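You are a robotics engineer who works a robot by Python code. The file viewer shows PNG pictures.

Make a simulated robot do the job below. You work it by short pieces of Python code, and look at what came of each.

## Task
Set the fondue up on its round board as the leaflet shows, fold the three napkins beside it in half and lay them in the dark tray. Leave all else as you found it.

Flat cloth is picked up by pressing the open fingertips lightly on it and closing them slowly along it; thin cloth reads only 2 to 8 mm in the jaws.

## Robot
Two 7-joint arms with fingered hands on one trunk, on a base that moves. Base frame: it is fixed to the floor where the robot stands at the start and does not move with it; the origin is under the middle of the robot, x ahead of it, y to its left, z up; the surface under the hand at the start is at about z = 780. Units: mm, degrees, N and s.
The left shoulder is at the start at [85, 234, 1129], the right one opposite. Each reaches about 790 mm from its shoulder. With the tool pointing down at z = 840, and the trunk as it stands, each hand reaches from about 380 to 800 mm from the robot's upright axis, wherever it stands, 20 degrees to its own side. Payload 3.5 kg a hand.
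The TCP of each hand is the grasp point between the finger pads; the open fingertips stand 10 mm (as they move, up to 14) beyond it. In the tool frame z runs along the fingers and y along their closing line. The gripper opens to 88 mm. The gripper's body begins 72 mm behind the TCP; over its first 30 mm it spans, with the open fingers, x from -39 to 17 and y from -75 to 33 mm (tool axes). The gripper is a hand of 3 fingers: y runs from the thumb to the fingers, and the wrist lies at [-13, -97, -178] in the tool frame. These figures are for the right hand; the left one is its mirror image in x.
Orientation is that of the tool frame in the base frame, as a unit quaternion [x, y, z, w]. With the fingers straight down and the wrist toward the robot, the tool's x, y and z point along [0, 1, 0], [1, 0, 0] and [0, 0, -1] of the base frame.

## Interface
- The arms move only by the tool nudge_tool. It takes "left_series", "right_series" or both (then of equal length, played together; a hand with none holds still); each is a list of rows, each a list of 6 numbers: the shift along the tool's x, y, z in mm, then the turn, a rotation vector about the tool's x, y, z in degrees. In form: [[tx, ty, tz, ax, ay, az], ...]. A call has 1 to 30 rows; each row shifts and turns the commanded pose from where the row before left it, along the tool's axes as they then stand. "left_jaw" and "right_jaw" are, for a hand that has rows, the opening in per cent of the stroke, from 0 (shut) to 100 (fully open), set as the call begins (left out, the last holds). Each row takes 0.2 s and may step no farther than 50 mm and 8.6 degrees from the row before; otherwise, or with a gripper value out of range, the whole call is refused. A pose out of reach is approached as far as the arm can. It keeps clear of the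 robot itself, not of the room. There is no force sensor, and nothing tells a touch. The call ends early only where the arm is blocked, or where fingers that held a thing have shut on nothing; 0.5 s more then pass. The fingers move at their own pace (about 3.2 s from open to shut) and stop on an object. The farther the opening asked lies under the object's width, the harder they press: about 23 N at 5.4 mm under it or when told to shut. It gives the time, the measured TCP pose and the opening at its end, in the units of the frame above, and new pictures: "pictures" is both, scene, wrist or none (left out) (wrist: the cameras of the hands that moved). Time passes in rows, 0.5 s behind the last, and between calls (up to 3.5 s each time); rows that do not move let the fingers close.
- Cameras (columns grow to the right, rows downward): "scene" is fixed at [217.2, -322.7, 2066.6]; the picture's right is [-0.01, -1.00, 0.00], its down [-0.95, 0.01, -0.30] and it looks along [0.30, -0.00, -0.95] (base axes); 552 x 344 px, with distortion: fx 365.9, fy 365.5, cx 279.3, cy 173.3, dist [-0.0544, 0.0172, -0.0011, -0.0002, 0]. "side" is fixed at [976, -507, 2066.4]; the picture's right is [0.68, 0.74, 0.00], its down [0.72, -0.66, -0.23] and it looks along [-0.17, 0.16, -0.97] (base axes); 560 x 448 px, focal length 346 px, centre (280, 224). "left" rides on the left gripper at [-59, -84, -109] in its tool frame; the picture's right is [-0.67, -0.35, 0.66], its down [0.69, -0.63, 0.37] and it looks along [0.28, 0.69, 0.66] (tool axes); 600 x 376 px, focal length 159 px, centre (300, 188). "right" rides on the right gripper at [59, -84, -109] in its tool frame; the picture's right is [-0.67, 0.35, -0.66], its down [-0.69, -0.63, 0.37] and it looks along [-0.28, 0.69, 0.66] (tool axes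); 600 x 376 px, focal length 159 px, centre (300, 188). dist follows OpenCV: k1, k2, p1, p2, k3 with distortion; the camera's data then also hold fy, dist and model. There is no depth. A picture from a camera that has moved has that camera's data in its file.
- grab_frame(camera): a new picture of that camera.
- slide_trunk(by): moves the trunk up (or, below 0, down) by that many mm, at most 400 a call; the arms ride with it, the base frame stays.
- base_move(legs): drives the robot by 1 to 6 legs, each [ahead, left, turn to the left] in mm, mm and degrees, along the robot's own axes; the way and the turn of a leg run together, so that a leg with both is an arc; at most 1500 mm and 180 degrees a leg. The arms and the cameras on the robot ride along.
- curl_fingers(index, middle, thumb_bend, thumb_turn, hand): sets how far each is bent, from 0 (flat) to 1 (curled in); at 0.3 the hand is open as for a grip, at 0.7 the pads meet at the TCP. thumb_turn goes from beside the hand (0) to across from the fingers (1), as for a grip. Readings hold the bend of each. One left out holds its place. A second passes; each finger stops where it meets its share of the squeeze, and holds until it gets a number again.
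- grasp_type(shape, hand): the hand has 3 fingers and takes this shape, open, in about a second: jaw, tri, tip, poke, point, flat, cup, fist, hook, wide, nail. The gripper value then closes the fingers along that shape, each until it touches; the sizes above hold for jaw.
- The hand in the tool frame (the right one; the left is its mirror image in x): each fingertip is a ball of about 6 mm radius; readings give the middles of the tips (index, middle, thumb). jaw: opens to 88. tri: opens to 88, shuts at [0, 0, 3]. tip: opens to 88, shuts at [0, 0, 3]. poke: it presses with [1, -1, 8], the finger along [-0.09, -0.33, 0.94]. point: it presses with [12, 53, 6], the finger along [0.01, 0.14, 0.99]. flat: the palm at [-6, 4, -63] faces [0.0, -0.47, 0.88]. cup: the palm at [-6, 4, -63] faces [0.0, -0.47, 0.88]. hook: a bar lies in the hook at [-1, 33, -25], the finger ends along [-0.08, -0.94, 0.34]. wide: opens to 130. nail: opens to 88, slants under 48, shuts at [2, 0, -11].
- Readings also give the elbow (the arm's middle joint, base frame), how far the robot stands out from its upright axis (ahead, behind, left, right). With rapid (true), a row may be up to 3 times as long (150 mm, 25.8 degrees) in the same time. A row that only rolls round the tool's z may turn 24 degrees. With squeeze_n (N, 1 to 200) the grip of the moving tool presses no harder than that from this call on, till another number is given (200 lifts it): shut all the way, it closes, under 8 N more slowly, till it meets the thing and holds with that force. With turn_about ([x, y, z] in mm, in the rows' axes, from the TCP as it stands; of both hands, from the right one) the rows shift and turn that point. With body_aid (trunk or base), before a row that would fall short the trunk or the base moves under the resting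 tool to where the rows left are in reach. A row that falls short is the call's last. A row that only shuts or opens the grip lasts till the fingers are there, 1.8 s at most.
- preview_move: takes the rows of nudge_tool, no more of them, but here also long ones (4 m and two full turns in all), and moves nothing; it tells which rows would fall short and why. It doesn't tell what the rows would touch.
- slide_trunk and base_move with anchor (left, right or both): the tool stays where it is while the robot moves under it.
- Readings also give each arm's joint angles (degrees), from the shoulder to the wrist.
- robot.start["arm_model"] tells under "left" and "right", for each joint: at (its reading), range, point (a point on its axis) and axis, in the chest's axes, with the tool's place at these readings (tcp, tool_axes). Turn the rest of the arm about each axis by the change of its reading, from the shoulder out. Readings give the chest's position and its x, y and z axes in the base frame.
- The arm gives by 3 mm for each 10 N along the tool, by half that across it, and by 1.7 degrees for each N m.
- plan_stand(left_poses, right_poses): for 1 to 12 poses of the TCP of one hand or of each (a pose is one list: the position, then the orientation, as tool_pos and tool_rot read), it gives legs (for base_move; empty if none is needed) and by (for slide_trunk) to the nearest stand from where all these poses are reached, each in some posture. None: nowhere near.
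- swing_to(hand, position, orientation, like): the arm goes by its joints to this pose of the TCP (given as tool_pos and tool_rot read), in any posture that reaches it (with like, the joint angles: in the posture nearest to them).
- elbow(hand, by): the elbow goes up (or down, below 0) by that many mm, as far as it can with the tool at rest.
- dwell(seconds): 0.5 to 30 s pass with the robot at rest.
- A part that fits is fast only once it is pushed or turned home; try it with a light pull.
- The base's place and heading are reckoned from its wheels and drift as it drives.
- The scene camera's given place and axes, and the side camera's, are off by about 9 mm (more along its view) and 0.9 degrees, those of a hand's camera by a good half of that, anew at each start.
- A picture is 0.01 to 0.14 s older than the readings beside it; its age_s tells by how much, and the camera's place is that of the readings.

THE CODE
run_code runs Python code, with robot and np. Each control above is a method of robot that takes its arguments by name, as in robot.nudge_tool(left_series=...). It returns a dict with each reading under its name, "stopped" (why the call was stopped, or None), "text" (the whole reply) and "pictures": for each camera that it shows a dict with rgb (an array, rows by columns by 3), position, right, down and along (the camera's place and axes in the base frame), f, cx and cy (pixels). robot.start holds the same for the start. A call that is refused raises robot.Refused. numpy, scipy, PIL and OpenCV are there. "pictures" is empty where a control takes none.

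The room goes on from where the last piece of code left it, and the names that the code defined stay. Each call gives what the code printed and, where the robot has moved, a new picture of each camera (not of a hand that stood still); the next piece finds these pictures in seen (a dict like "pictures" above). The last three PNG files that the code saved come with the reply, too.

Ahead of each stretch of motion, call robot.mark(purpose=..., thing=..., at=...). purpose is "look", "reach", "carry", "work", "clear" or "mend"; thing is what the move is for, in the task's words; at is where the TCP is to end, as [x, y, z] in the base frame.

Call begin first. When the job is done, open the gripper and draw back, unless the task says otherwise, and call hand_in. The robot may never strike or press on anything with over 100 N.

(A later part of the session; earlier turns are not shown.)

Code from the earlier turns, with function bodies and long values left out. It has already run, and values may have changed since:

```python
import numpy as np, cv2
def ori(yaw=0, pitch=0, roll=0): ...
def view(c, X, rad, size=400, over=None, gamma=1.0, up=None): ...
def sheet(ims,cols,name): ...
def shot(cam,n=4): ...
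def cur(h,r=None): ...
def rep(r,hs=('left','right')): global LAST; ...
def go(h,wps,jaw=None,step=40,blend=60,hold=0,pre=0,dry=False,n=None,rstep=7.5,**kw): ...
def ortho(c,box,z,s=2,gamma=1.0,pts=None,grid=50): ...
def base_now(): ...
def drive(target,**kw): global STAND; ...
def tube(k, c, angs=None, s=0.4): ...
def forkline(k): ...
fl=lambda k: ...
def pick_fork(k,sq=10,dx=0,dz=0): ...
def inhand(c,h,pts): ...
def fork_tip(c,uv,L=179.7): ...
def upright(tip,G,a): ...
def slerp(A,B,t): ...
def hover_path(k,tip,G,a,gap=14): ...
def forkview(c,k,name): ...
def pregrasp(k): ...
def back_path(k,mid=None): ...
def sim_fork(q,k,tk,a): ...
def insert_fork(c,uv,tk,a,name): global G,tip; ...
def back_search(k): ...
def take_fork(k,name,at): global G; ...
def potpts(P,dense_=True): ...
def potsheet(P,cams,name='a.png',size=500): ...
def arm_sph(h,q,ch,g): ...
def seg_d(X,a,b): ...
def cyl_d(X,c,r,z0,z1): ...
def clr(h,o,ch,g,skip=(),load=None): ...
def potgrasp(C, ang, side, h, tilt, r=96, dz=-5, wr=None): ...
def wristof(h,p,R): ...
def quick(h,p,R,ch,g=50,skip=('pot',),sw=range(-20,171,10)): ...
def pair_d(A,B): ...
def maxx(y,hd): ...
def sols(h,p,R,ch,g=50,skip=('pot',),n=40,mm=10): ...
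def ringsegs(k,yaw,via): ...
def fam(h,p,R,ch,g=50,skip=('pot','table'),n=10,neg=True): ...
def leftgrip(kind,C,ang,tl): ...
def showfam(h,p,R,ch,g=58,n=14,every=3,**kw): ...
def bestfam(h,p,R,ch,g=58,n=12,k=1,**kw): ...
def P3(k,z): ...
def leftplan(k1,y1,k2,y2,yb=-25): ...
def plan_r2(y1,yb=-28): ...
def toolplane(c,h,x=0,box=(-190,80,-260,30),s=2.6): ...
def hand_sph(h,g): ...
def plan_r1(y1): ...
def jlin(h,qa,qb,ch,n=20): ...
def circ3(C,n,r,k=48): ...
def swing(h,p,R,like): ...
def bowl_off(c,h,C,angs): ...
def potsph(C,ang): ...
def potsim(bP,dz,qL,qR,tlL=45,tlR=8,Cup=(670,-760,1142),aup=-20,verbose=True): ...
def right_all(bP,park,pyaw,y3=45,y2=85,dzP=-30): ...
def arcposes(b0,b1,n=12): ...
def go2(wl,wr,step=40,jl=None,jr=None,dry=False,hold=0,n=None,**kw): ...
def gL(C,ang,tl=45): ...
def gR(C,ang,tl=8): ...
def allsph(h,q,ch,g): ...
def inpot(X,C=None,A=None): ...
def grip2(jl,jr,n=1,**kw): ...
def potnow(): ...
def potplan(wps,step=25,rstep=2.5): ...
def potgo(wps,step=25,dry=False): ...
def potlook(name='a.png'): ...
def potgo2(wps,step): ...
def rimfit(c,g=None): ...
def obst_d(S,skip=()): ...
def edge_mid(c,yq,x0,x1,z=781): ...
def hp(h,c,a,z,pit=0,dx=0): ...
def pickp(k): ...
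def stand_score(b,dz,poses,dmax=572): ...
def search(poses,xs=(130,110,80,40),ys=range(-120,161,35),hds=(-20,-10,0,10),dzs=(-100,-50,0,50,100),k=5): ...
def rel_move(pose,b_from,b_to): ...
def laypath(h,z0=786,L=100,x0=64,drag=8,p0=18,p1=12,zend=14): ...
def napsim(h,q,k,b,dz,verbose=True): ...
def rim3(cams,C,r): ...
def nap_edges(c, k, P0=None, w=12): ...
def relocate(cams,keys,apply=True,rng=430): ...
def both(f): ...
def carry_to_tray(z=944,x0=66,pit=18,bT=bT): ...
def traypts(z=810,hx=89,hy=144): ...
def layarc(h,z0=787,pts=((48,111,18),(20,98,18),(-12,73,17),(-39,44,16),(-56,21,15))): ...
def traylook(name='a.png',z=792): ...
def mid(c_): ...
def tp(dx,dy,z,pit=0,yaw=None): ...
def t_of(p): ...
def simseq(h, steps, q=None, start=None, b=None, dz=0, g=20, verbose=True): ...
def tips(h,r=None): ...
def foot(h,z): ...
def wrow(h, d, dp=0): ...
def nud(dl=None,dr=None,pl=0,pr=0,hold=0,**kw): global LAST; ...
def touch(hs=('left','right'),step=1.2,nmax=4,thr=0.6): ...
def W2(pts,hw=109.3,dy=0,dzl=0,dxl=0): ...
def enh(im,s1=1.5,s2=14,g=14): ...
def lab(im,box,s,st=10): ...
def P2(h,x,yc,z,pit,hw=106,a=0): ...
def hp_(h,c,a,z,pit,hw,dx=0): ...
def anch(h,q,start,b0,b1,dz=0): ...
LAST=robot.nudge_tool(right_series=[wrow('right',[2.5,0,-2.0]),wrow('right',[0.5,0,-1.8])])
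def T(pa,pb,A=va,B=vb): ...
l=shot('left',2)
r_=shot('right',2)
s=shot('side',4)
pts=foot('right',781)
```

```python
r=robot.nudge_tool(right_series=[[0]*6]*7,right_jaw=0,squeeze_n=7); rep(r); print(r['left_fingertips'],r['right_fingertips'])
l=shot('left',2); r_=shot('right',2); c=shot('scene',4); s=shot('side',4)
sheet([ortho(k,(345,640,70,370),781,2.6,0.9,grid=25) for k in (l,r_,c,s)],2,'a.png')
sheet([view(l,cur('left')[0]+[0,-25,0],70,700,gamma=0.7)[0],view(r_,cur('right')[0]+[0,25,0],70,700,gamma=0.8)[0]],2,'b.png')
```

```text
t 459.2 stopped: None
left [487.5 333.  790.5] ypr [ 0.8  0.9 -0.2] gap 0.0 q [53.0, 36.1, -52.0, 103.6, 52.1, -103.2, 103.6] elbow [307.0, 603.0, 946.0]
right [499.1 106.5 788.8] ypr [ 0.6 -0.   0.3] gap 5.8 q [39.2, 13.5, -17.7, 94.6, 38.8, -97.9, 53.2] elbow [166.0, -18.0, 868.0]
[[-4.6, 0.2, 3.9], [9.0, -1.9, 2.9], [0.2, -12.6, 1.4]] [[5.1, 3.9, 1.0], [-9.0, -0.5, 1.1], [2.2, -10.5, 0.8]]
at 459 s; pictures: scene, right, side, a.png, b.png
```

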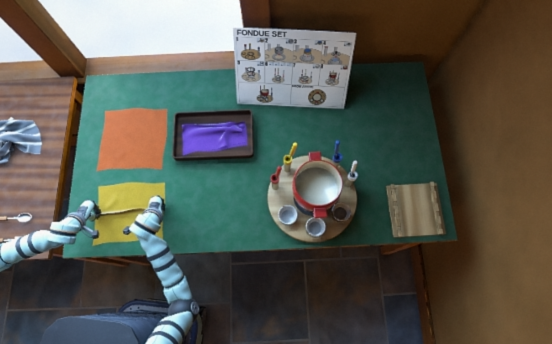

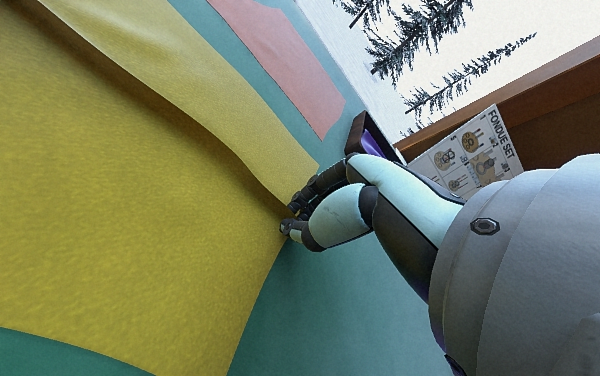

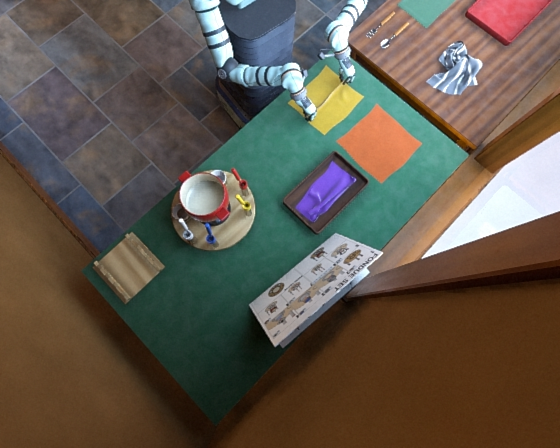

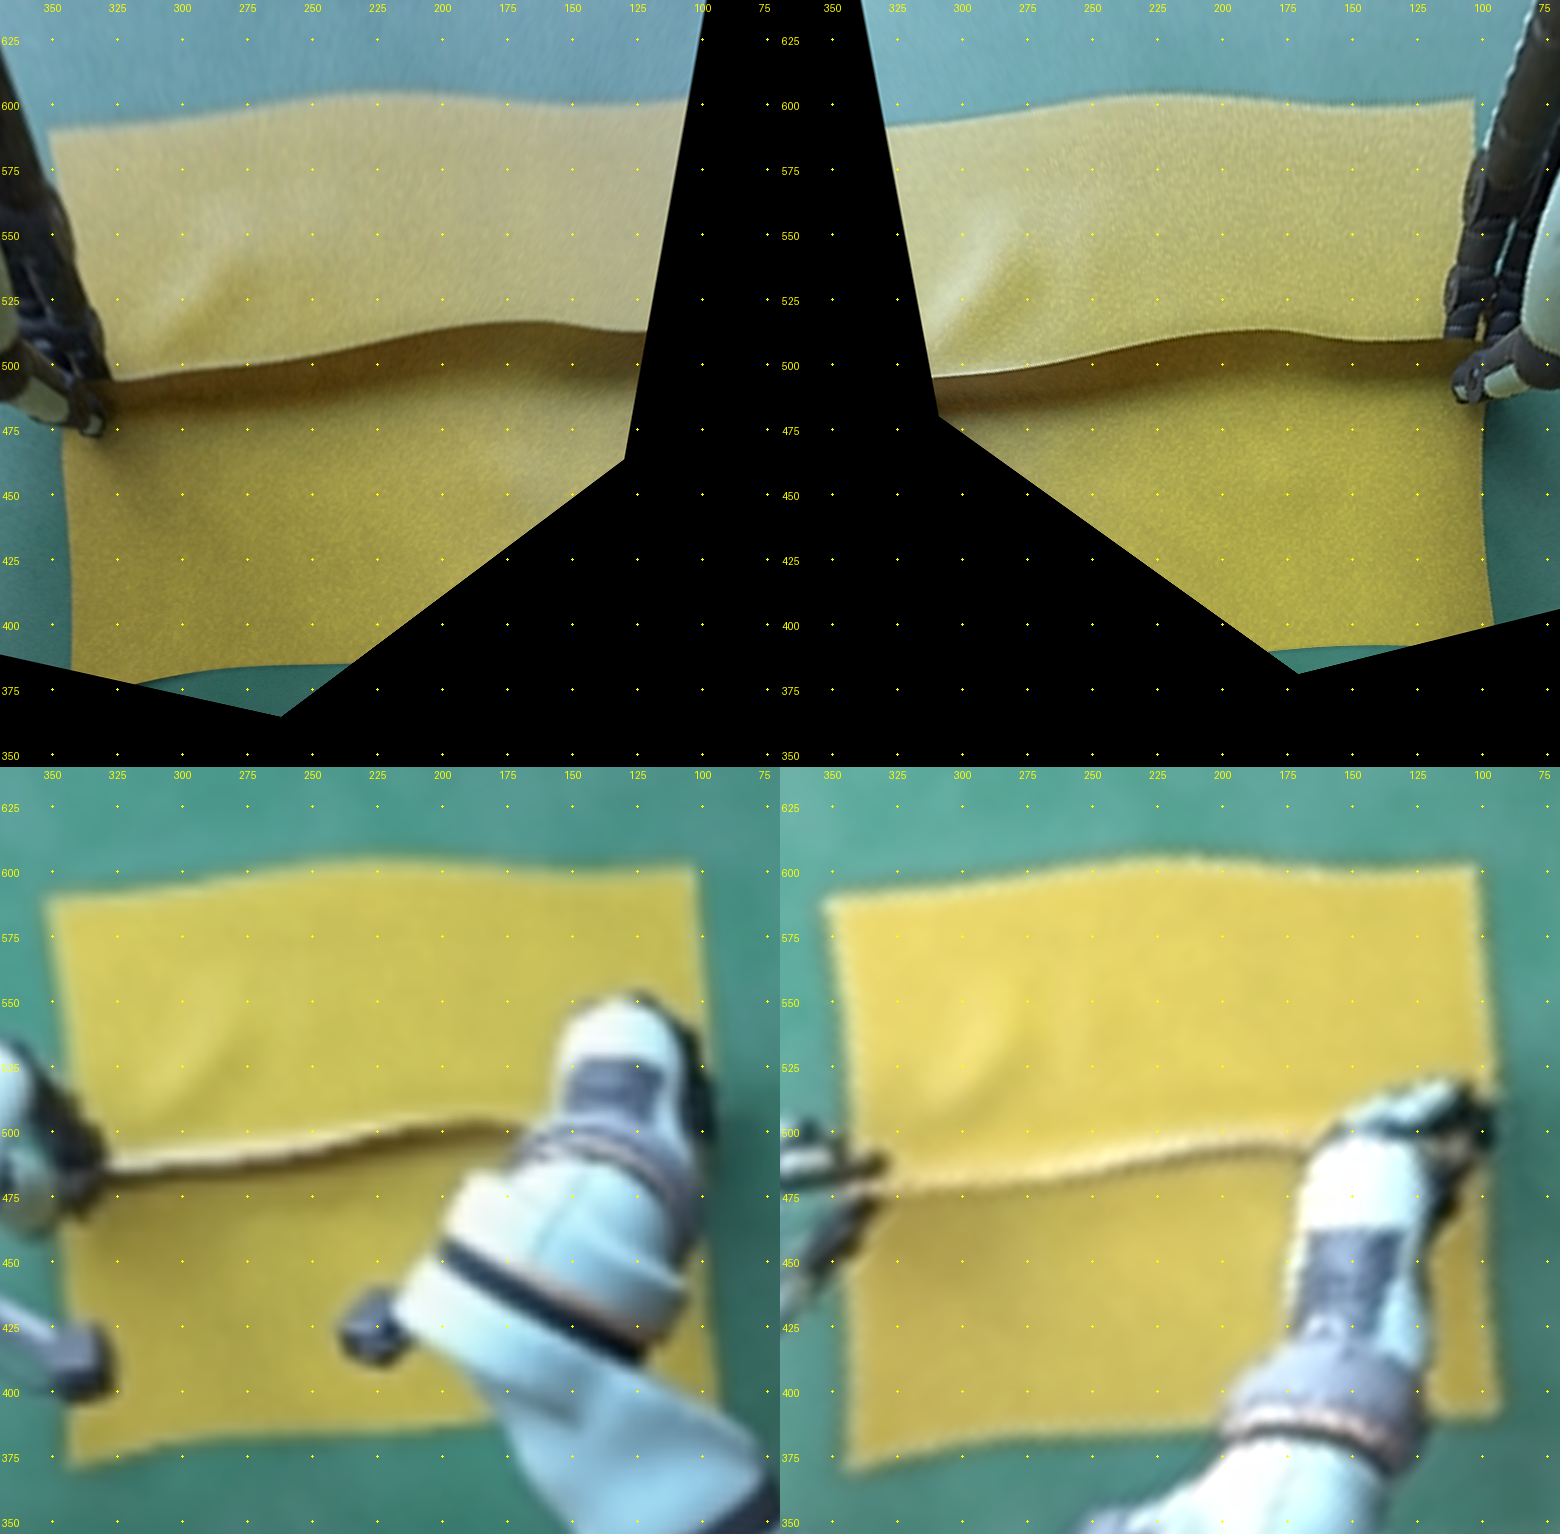

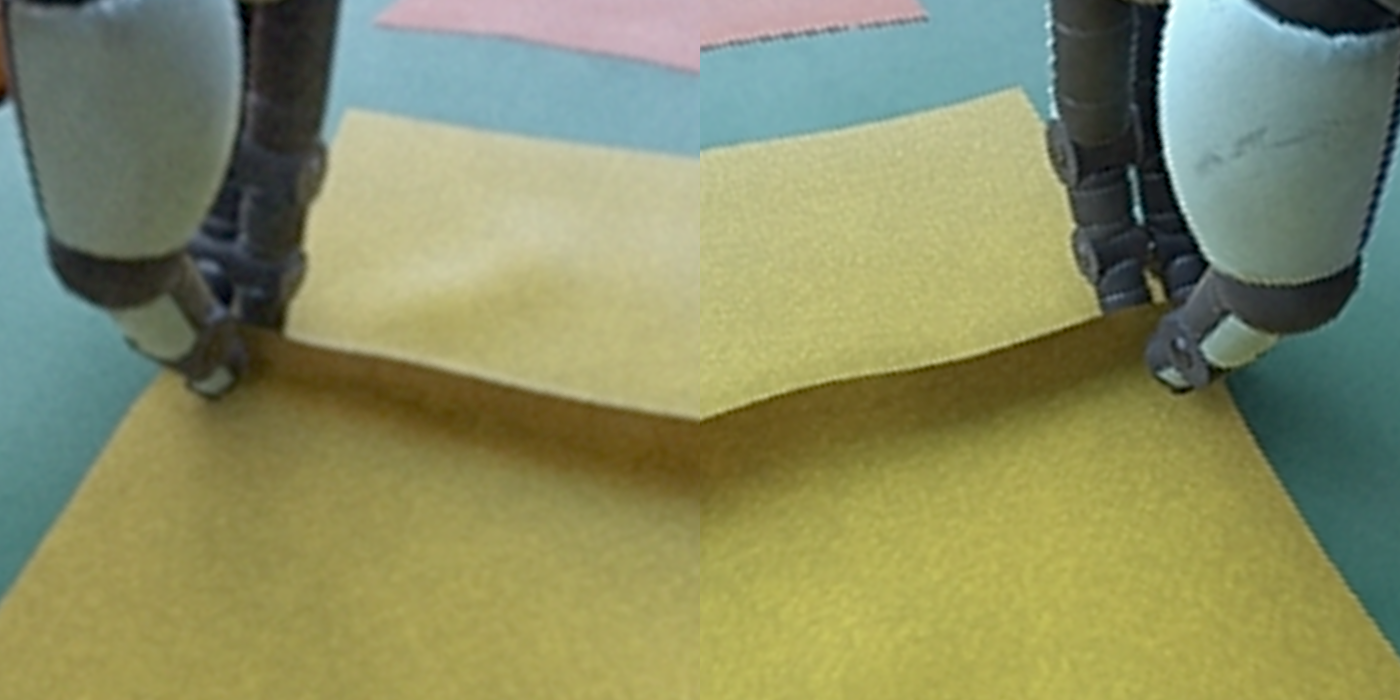

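```python
robot.mark(purpose='work',thing='yellow napkin (fold in half)',at=[470,150,925])
HW=113.7
b0=base_now(); bT=np.array([112,88,-10.])
W={}
for h,sg in (('left',1),('right',-1)):
    p,R=cur(h); fin=rel_move(tp(-150,sg*HW,926,12),bT,b0)
    mid_=hp_(h,(492,219.7),1.8,865,6,HW)
    W[h]=[(p+[0,0,25],ori(0.8,1.5),10),mid_+(30,),hp_(h,(486,205),3,912,11,HW)+(25,),fin]
    print(fin[0].round()); simseq(h,[('lift',W[h]),('drive','base',bT)])
r=go2(W['left'],W['right'],step=17)
l=shot('left',2); r_=shot('right',2); c=shot('scene',4); s=shot('side',4)
m=(cur('left')[0]+cur('right')[0])/2
sheet([view(l,m+[0,0,-60],170,700,gamma=0.7)[0],view(r_,m+[0,0,-60],170,700,gamma=0.8)[0],view(s,m+[0,0,-60],200,700)[0],view(c,m+[0,0,-60],200,700)[0]],2,'a.png')
```

```text
[458. 266. 926.]
   lift q [63, 22, -47, 113, 68, -147, 132] elb [302, 525, 961] | elb min z 947 y 524..608 | marg [107, 45, 96, 28, 96, 17, 40] | min|j6| 104 d 378..419 {'fred': 504, 'board': 512, 'pot': 561, 'fyel': 574}
   drive tcp [630.  36. 926.] {'fred': 238, 'board': 290, 'pot': 313, 'fyel': 301}
[479.  40. 926.]
   lift q [40, 21, -3, 116, 56, -112, 49] elb [152, -59, 882] | elb min z 869 y -59..-15 | marg [105, 36, 130, 28, 108, 52, 117] | min|j6| 99 d 374..448 {'fred': 306, 'board': 318, 'pot': 367, 'fyel': 372}
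   drive tcp [ 636. -191.  926.] {'fred': 39, 'board': 84, 'pot': 111, 'fyel': 104}
t 462.2 stopped: None
left [459.3 264.7 923.6] ypr [ 5.  12.   0.5] gap 0.0 q [63.1, 22.9, -47.5, 112.9, 67.6, -146.2, 131.1] elbow [335.0, 521.0, 963.0]
right [478.4  38.2 922.4] ypr [ 5.2 12.   0.1] gap 2.9 q [38.8, 21.1, -3.8, 116.2, 55.3, -111.0, 49.5] elbow [162.0, -62.0, 881.0]
at 463 s; pictures: scene, right, left, side, a.png
```

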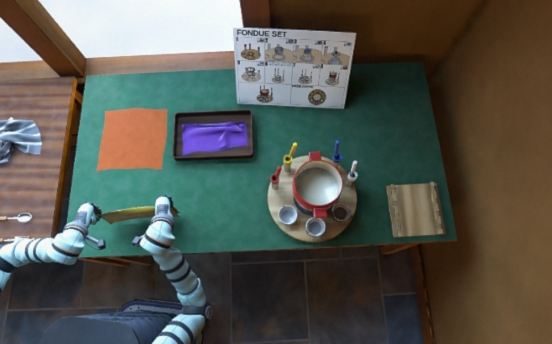

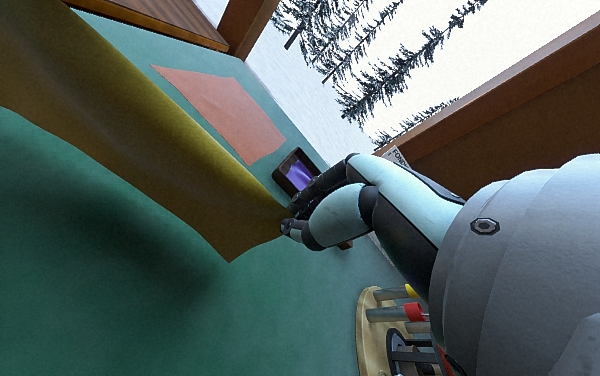

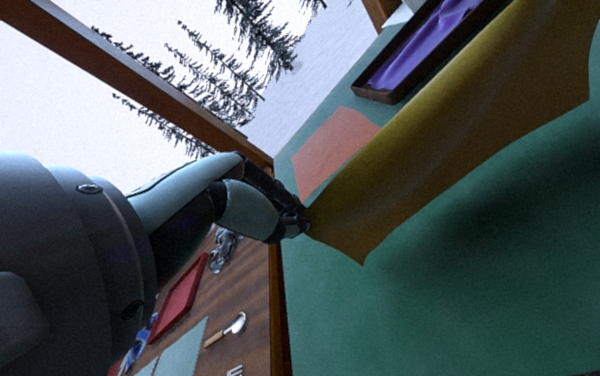

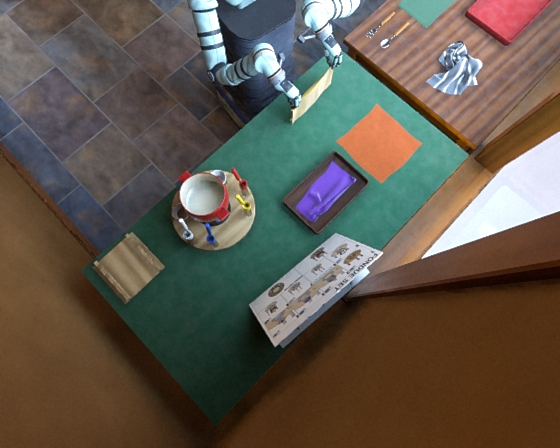

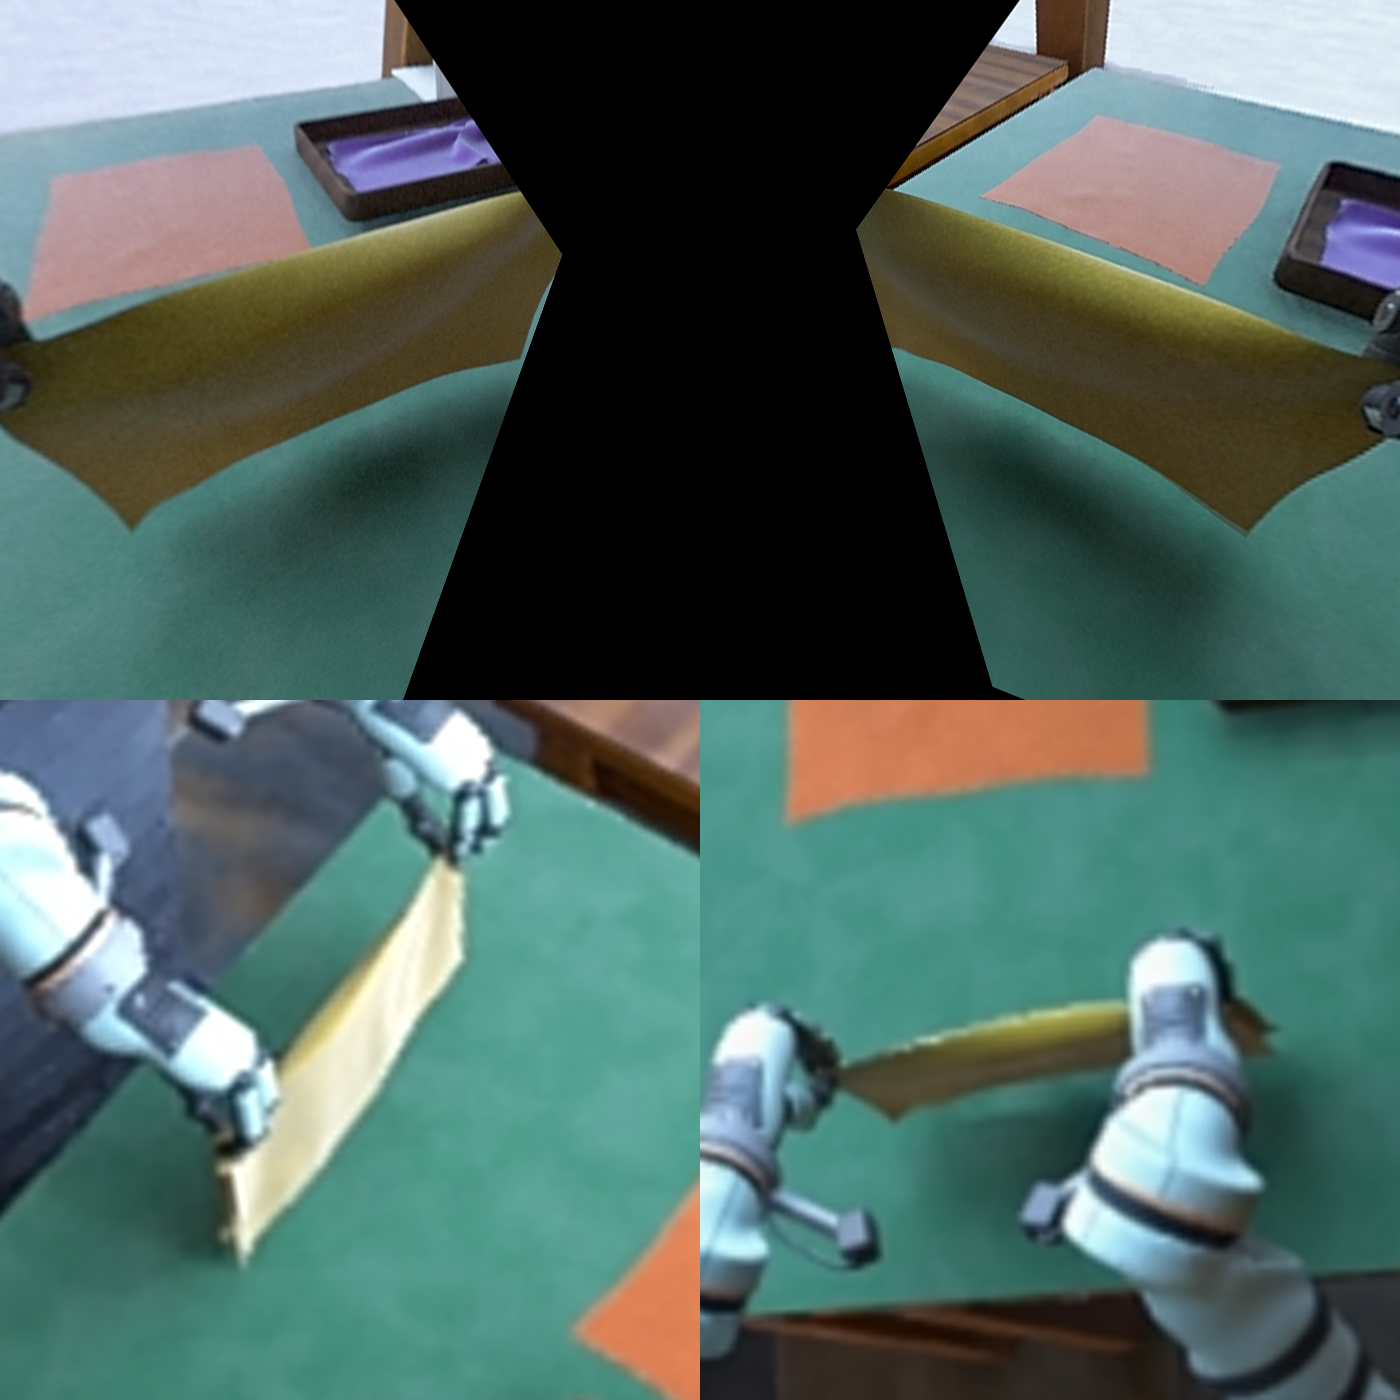

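```python
robot.mark(purpose='carry',thing='yellow napkin',at=list(map(float,tp(36,0,816)[0])))
print(maxx(90,-10))
r=drive((112,90,-10))
l=shot('left',2); r_=shot('right',2); c=shot('scene',4); s=shot('side',4)
x=relocate([l,r_],['orange'],apply=False)
print(t_of(cur('left')[0]),t_of(cur('right')[0]))
P=traypts(812)
sheet([ortho(k,(660,905,-235,130),812,2.3,0.7,pts=P,grid=25) for k in (l,r_,c,s)],2,'a.png')
```

```text
113.36328590195083
t 465.4 stopped: None
left [625.9  45.5 923.5] ypr [ 1.2 12.   0.6] gap 0.0 q [63.0, 22.9, -47.5, 113.0, 67.6, -146.4, 131.2] elbow [511.0, 305.0, 962.0]
right [ 631.1 -181.8  922.5] ypr [ 1.6 12.   0.2] gap 2.9 q [38.8, 21.1, -3.8, 116.2, 55.3, -111.0, 49.6] elbow [302.0, -266.0, 881.0]
base [123.3, 99.3, -11.7] [106.5  98.8  -9.8]
shift [ 0.4  -1.81  0.25 -0.  ] 16 res 0.27
   left 16 [-0.  0. -0.]
[-153.53238766  123.12987544] [-155.09506071 -104.27742008]
Traceback (most recent call last):
  File "code259", line 9, in <module>
    sheet([ortho(k,(660,905,-235,130),812,2.3,0.7,pts=P,grid=25) for k in (l,r_,c,s)],2,'a.png')
           ~~~~~^^^^^^^^^^^^^^^^^^^^^^^^^^^^^^^^^^^^^^^^^^^^^^^^
  File "code33", line 17, in ortho
    for p in pts: d.ellipse([(y1-p[1])*s-1.5,(x1-p[0])*s-1.5,(y1-p[1])*s+1.5,(x1-p[0])*s+1.5],fill=(255,0,255))
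                  ~~~~~~~~~^^^^^^^^^^^^^^^^^^^^^^^^^^^^^^^^^^^^^^^^^^^^^^^^^^^^^^^^^^^^^^^^^^^^^^^^^^^^^^^^^^^^
SystemError: <method 'draw_ellipse' of 'ImagingDraw' objects> returned a result with an exception set
at 466 s; pictures: scene, right, left, side
```

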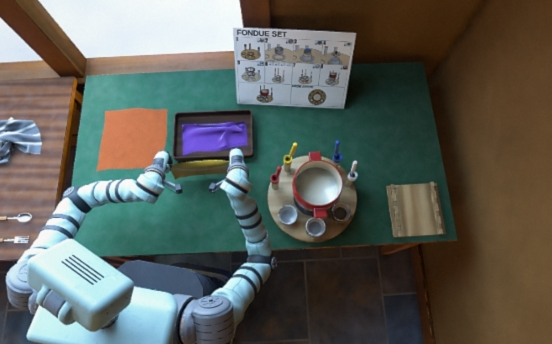

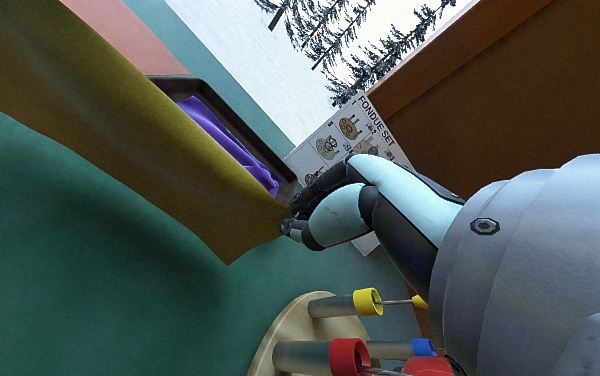

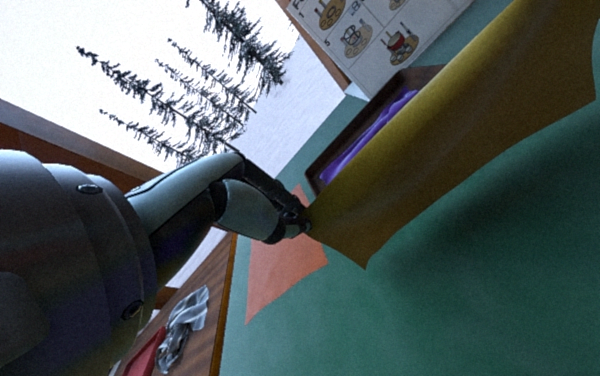

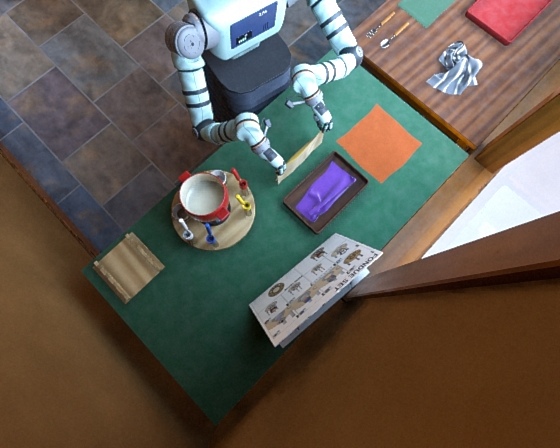

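```python
x=relocate([l,r_],['orange'],apply=True)
l=shot('left',2); r_=shot('right',2)
P=np.vstack(traypts(812))
sheet([ortho(k,(660,905,-235,130),812,2.3,0.7,pts=P,grid=25) for k in (l,r_,c,s)],2,'a.png')
pts=[(-128,902,12,30),(-85,896,12,20),(-45,873,12,20),(-8,856,12,20),(37,817,10,0)]
wl,wr=W2(pts,hw=113.8)
simseq('left',[('lay',wl)]); simseq('right',[('lay',wr)])
go2(wl,wr,step=12,dry=True)
```

```text
shift [ 0.4  -1.81  0.25 -0.  ] 16 res 0.27
   left 16 [-0.  0. -0.]
   lay q [76, 20, -61, 56, 43, -76, 92] elb [507, 276, 1014] | elb min z 965 y 276..324 | marg [94, 43, 86, 33, 98, 21, 43] | min|j6| 75 d 395..564 {'fred': 242, 'board': 275, 'fyel': 292, 'pot': 315}
   lay q [65, 17, -13, 45, 39, -57, 20] elb [405, -214, 975] | elb min z 881 y -262..-214 | marg [105, 40, 134, 30, 109, 55, 124] | min|j6| 56 d 379..582 {'fred': 29, 'fyel': 80, 'board': 81, 'leaflet': 86}
20 rows; every row is in reach
left fingertips at the last pose, as now bent (base frame): [[832.0, 13.0, 815.0], [829.0, 26.0, 814.0], [819.0, 17.0, 814.0]]
right fingertips at the last pose, as now bent (base frame): [[833.0, -206.0, 816.0], [828.0, -219.0, 814.0], [819.0, -209.0, 814.0]]
at 466 s; pictures: scene, side, a.png
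```

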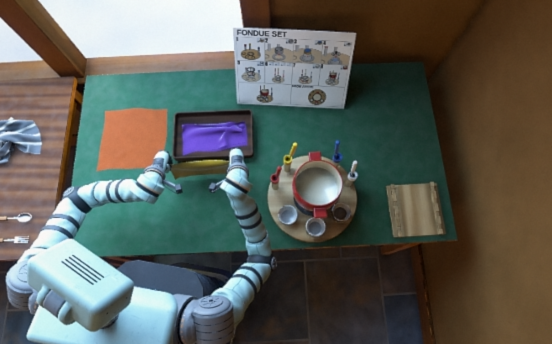

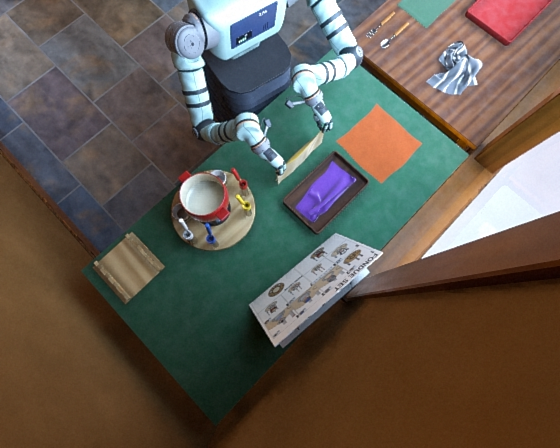

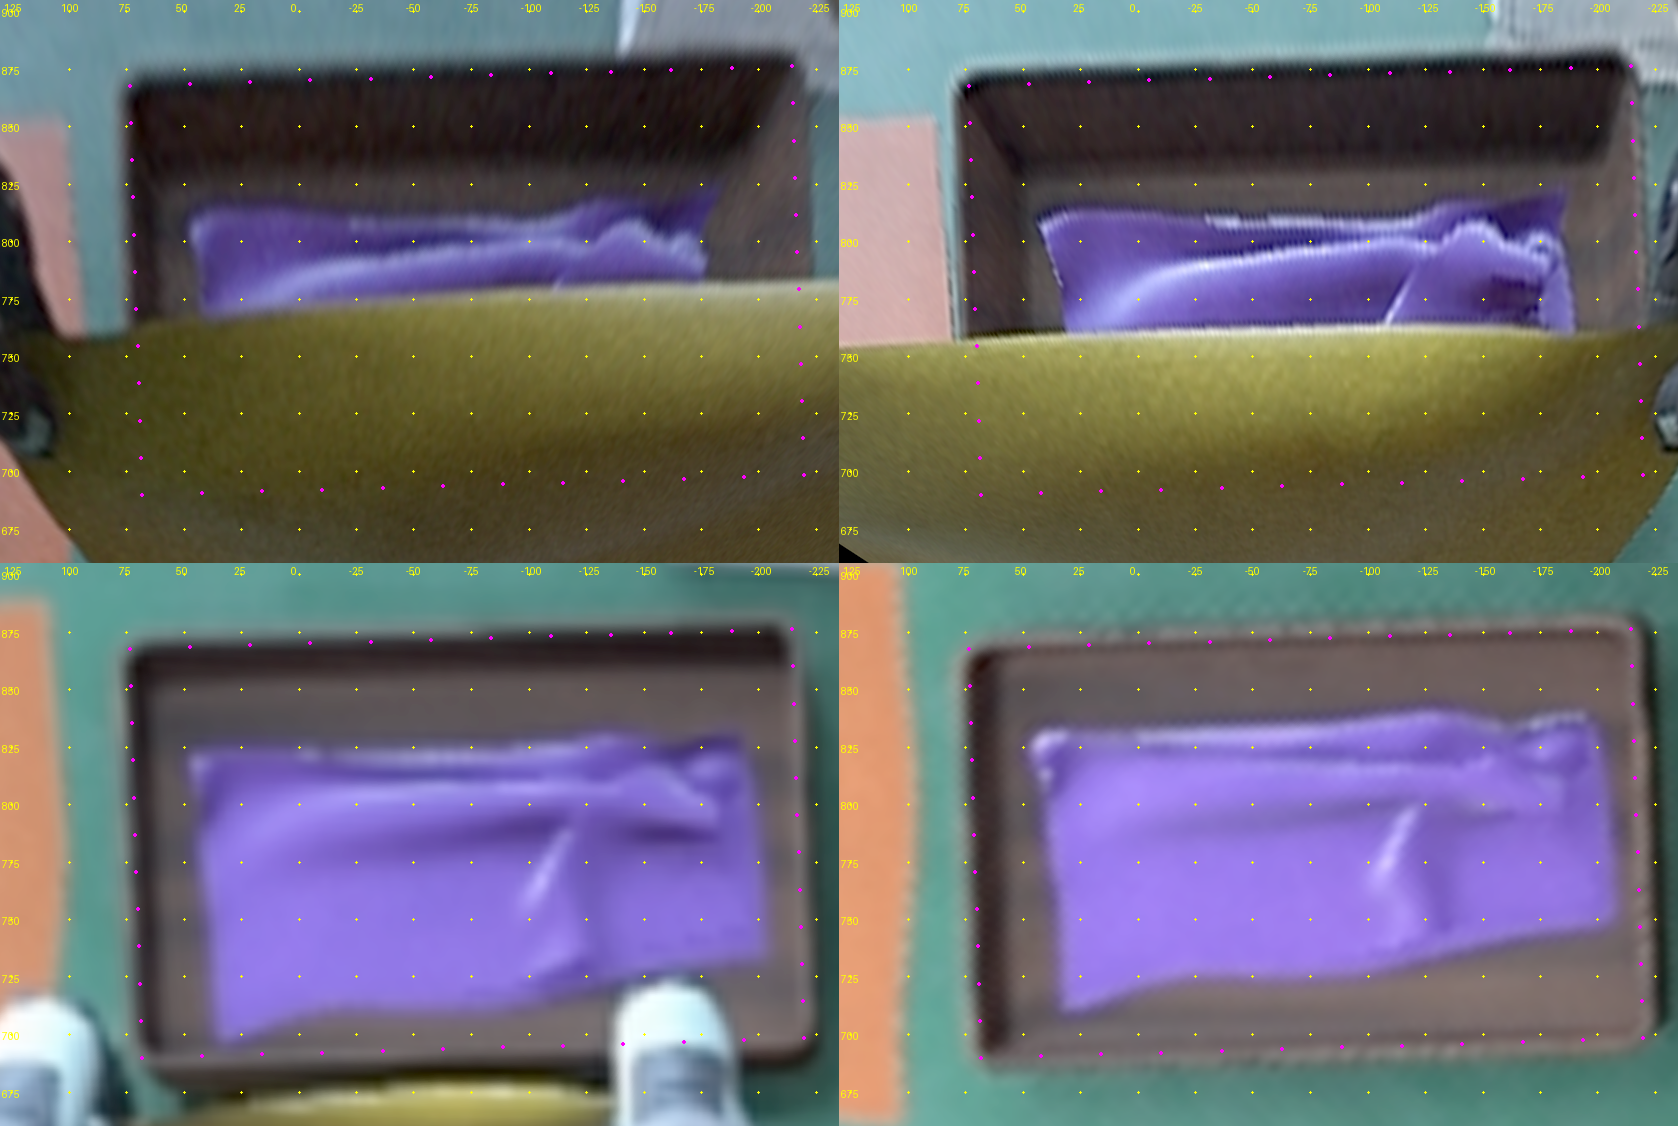

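```python
pts=[(-128,902,12,30),(-85,897,12,20),(-45,875,12,20),(-4,855,12,0)]
wl,wr=W2(pts,hw=113.8)
r=go2(wl,wr,step=12)
l,r_,c,s=traylook()
```

```text
t 469.9 stopped: None
left [775.7  40.7 855.4] ypr [ 1.7 12.   0.1] gap 0.0 q [72.6, 25.0, -57.0, 75.4, 45.1, -92.4, 101.5] elbow [533.0, 294.0, 1008.1]
right [ 782.7 -187.   854.6] ypr [ 1.9 11.9  0.1] gap 2.9 q [55.5, 19.2, -10.4, 70.2, 40.5, -72.6, 29.1] elbow [376.0, -247.0, 937.0]
at 470 s; pictures: scene, right, left, side, a.png, b.png
```

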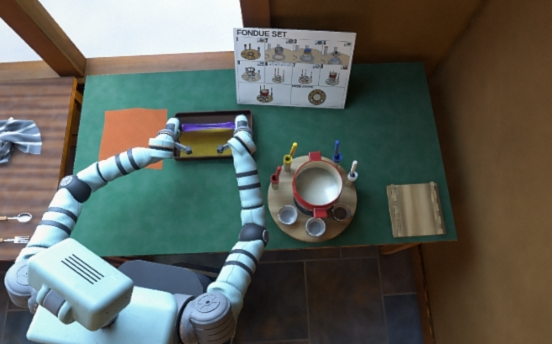

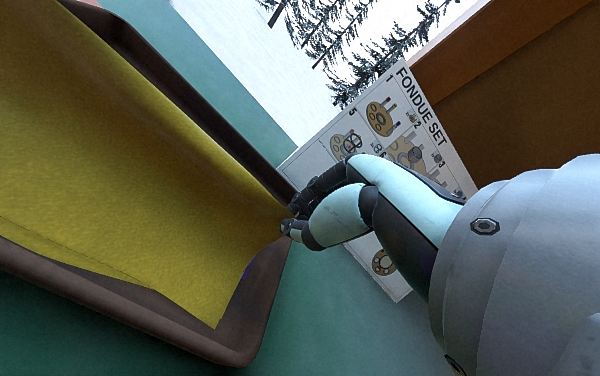

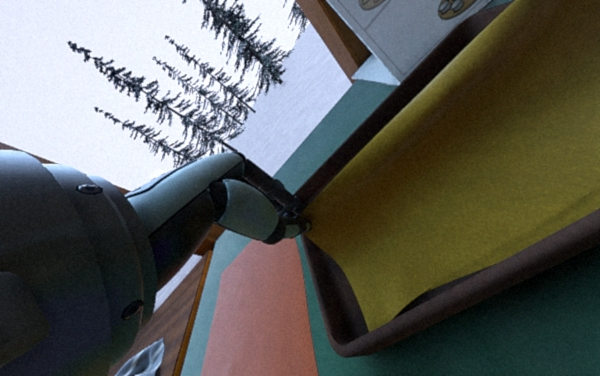

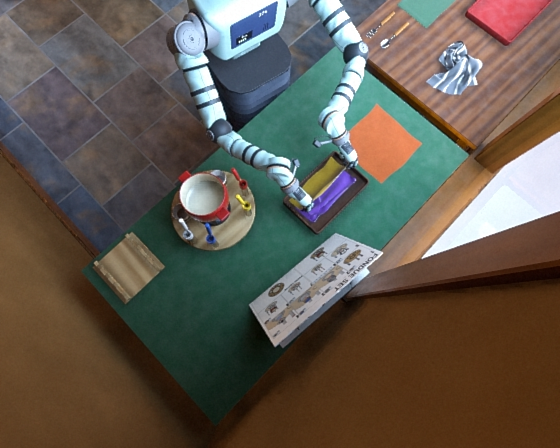

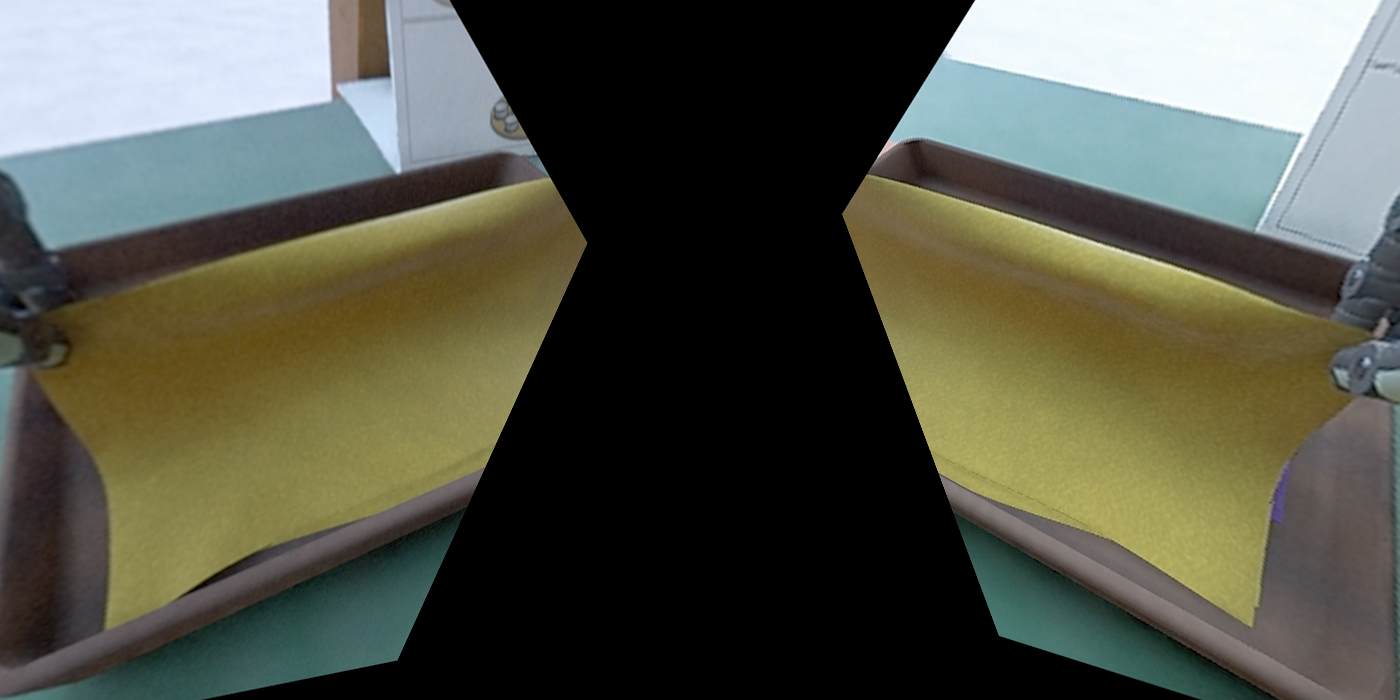

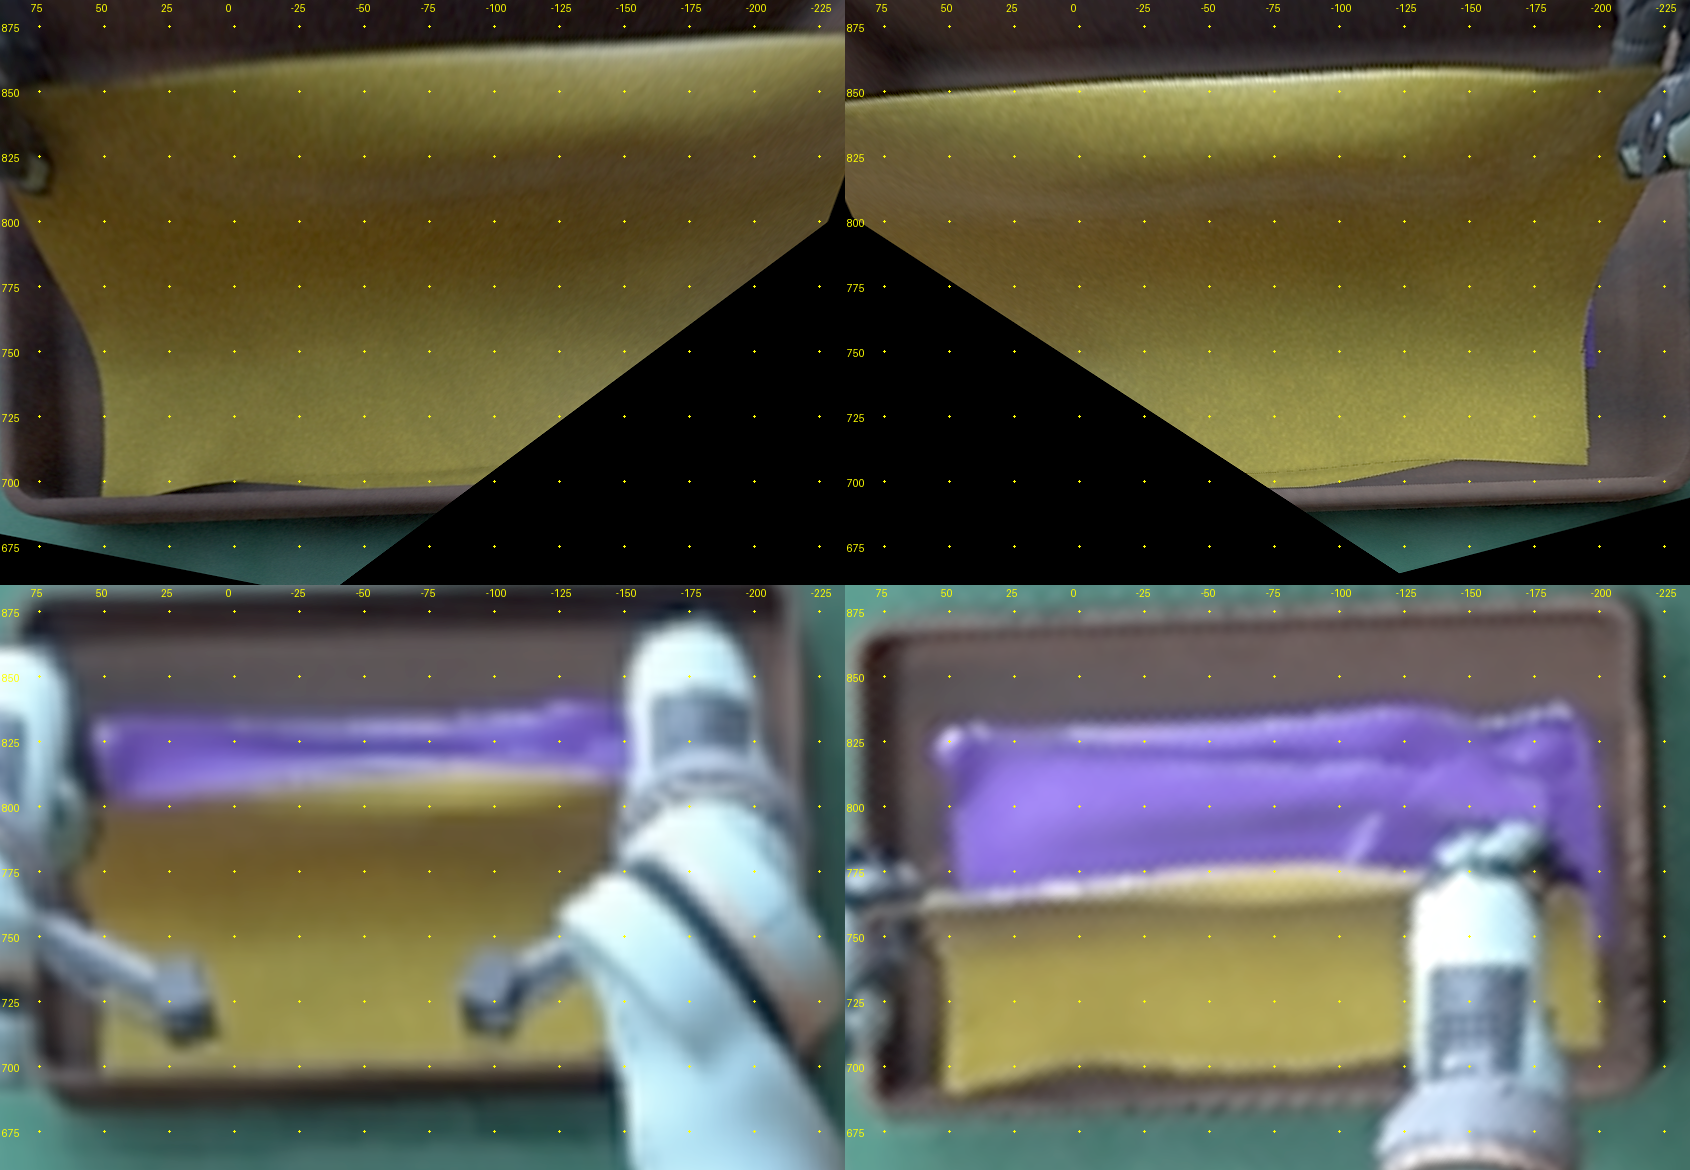

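```python
pts=[(24,833,11,20),(42,814,10,0)]
wl,wr=W2(pts,hw=113.8)
r=go2(wl,wr,step=10)
l,r_,c,s=traylook(z=796)
```

```text
t 472.5 stopped: None
left [821.9  42.3 813.7] ypr [ 1.9 10.3 -0.2] gap 0.0 q [75.5, 19.1, -59.3, 53.8, 41.3, -74.1, 91.2] elbow [531.0, 259.0, 1012.0]
right [ 828.6 -185.6  815.1] ypr [ 1.4 10.  -0.2] gap 2.9 q [66.7, 16.1, -13.3, 42.0, 38.1, -55.1, 19.4] elbow [416.0, -220.0, 981.0]
at 473 s; pictures: scene, right, left, side, a.png, b.png
```

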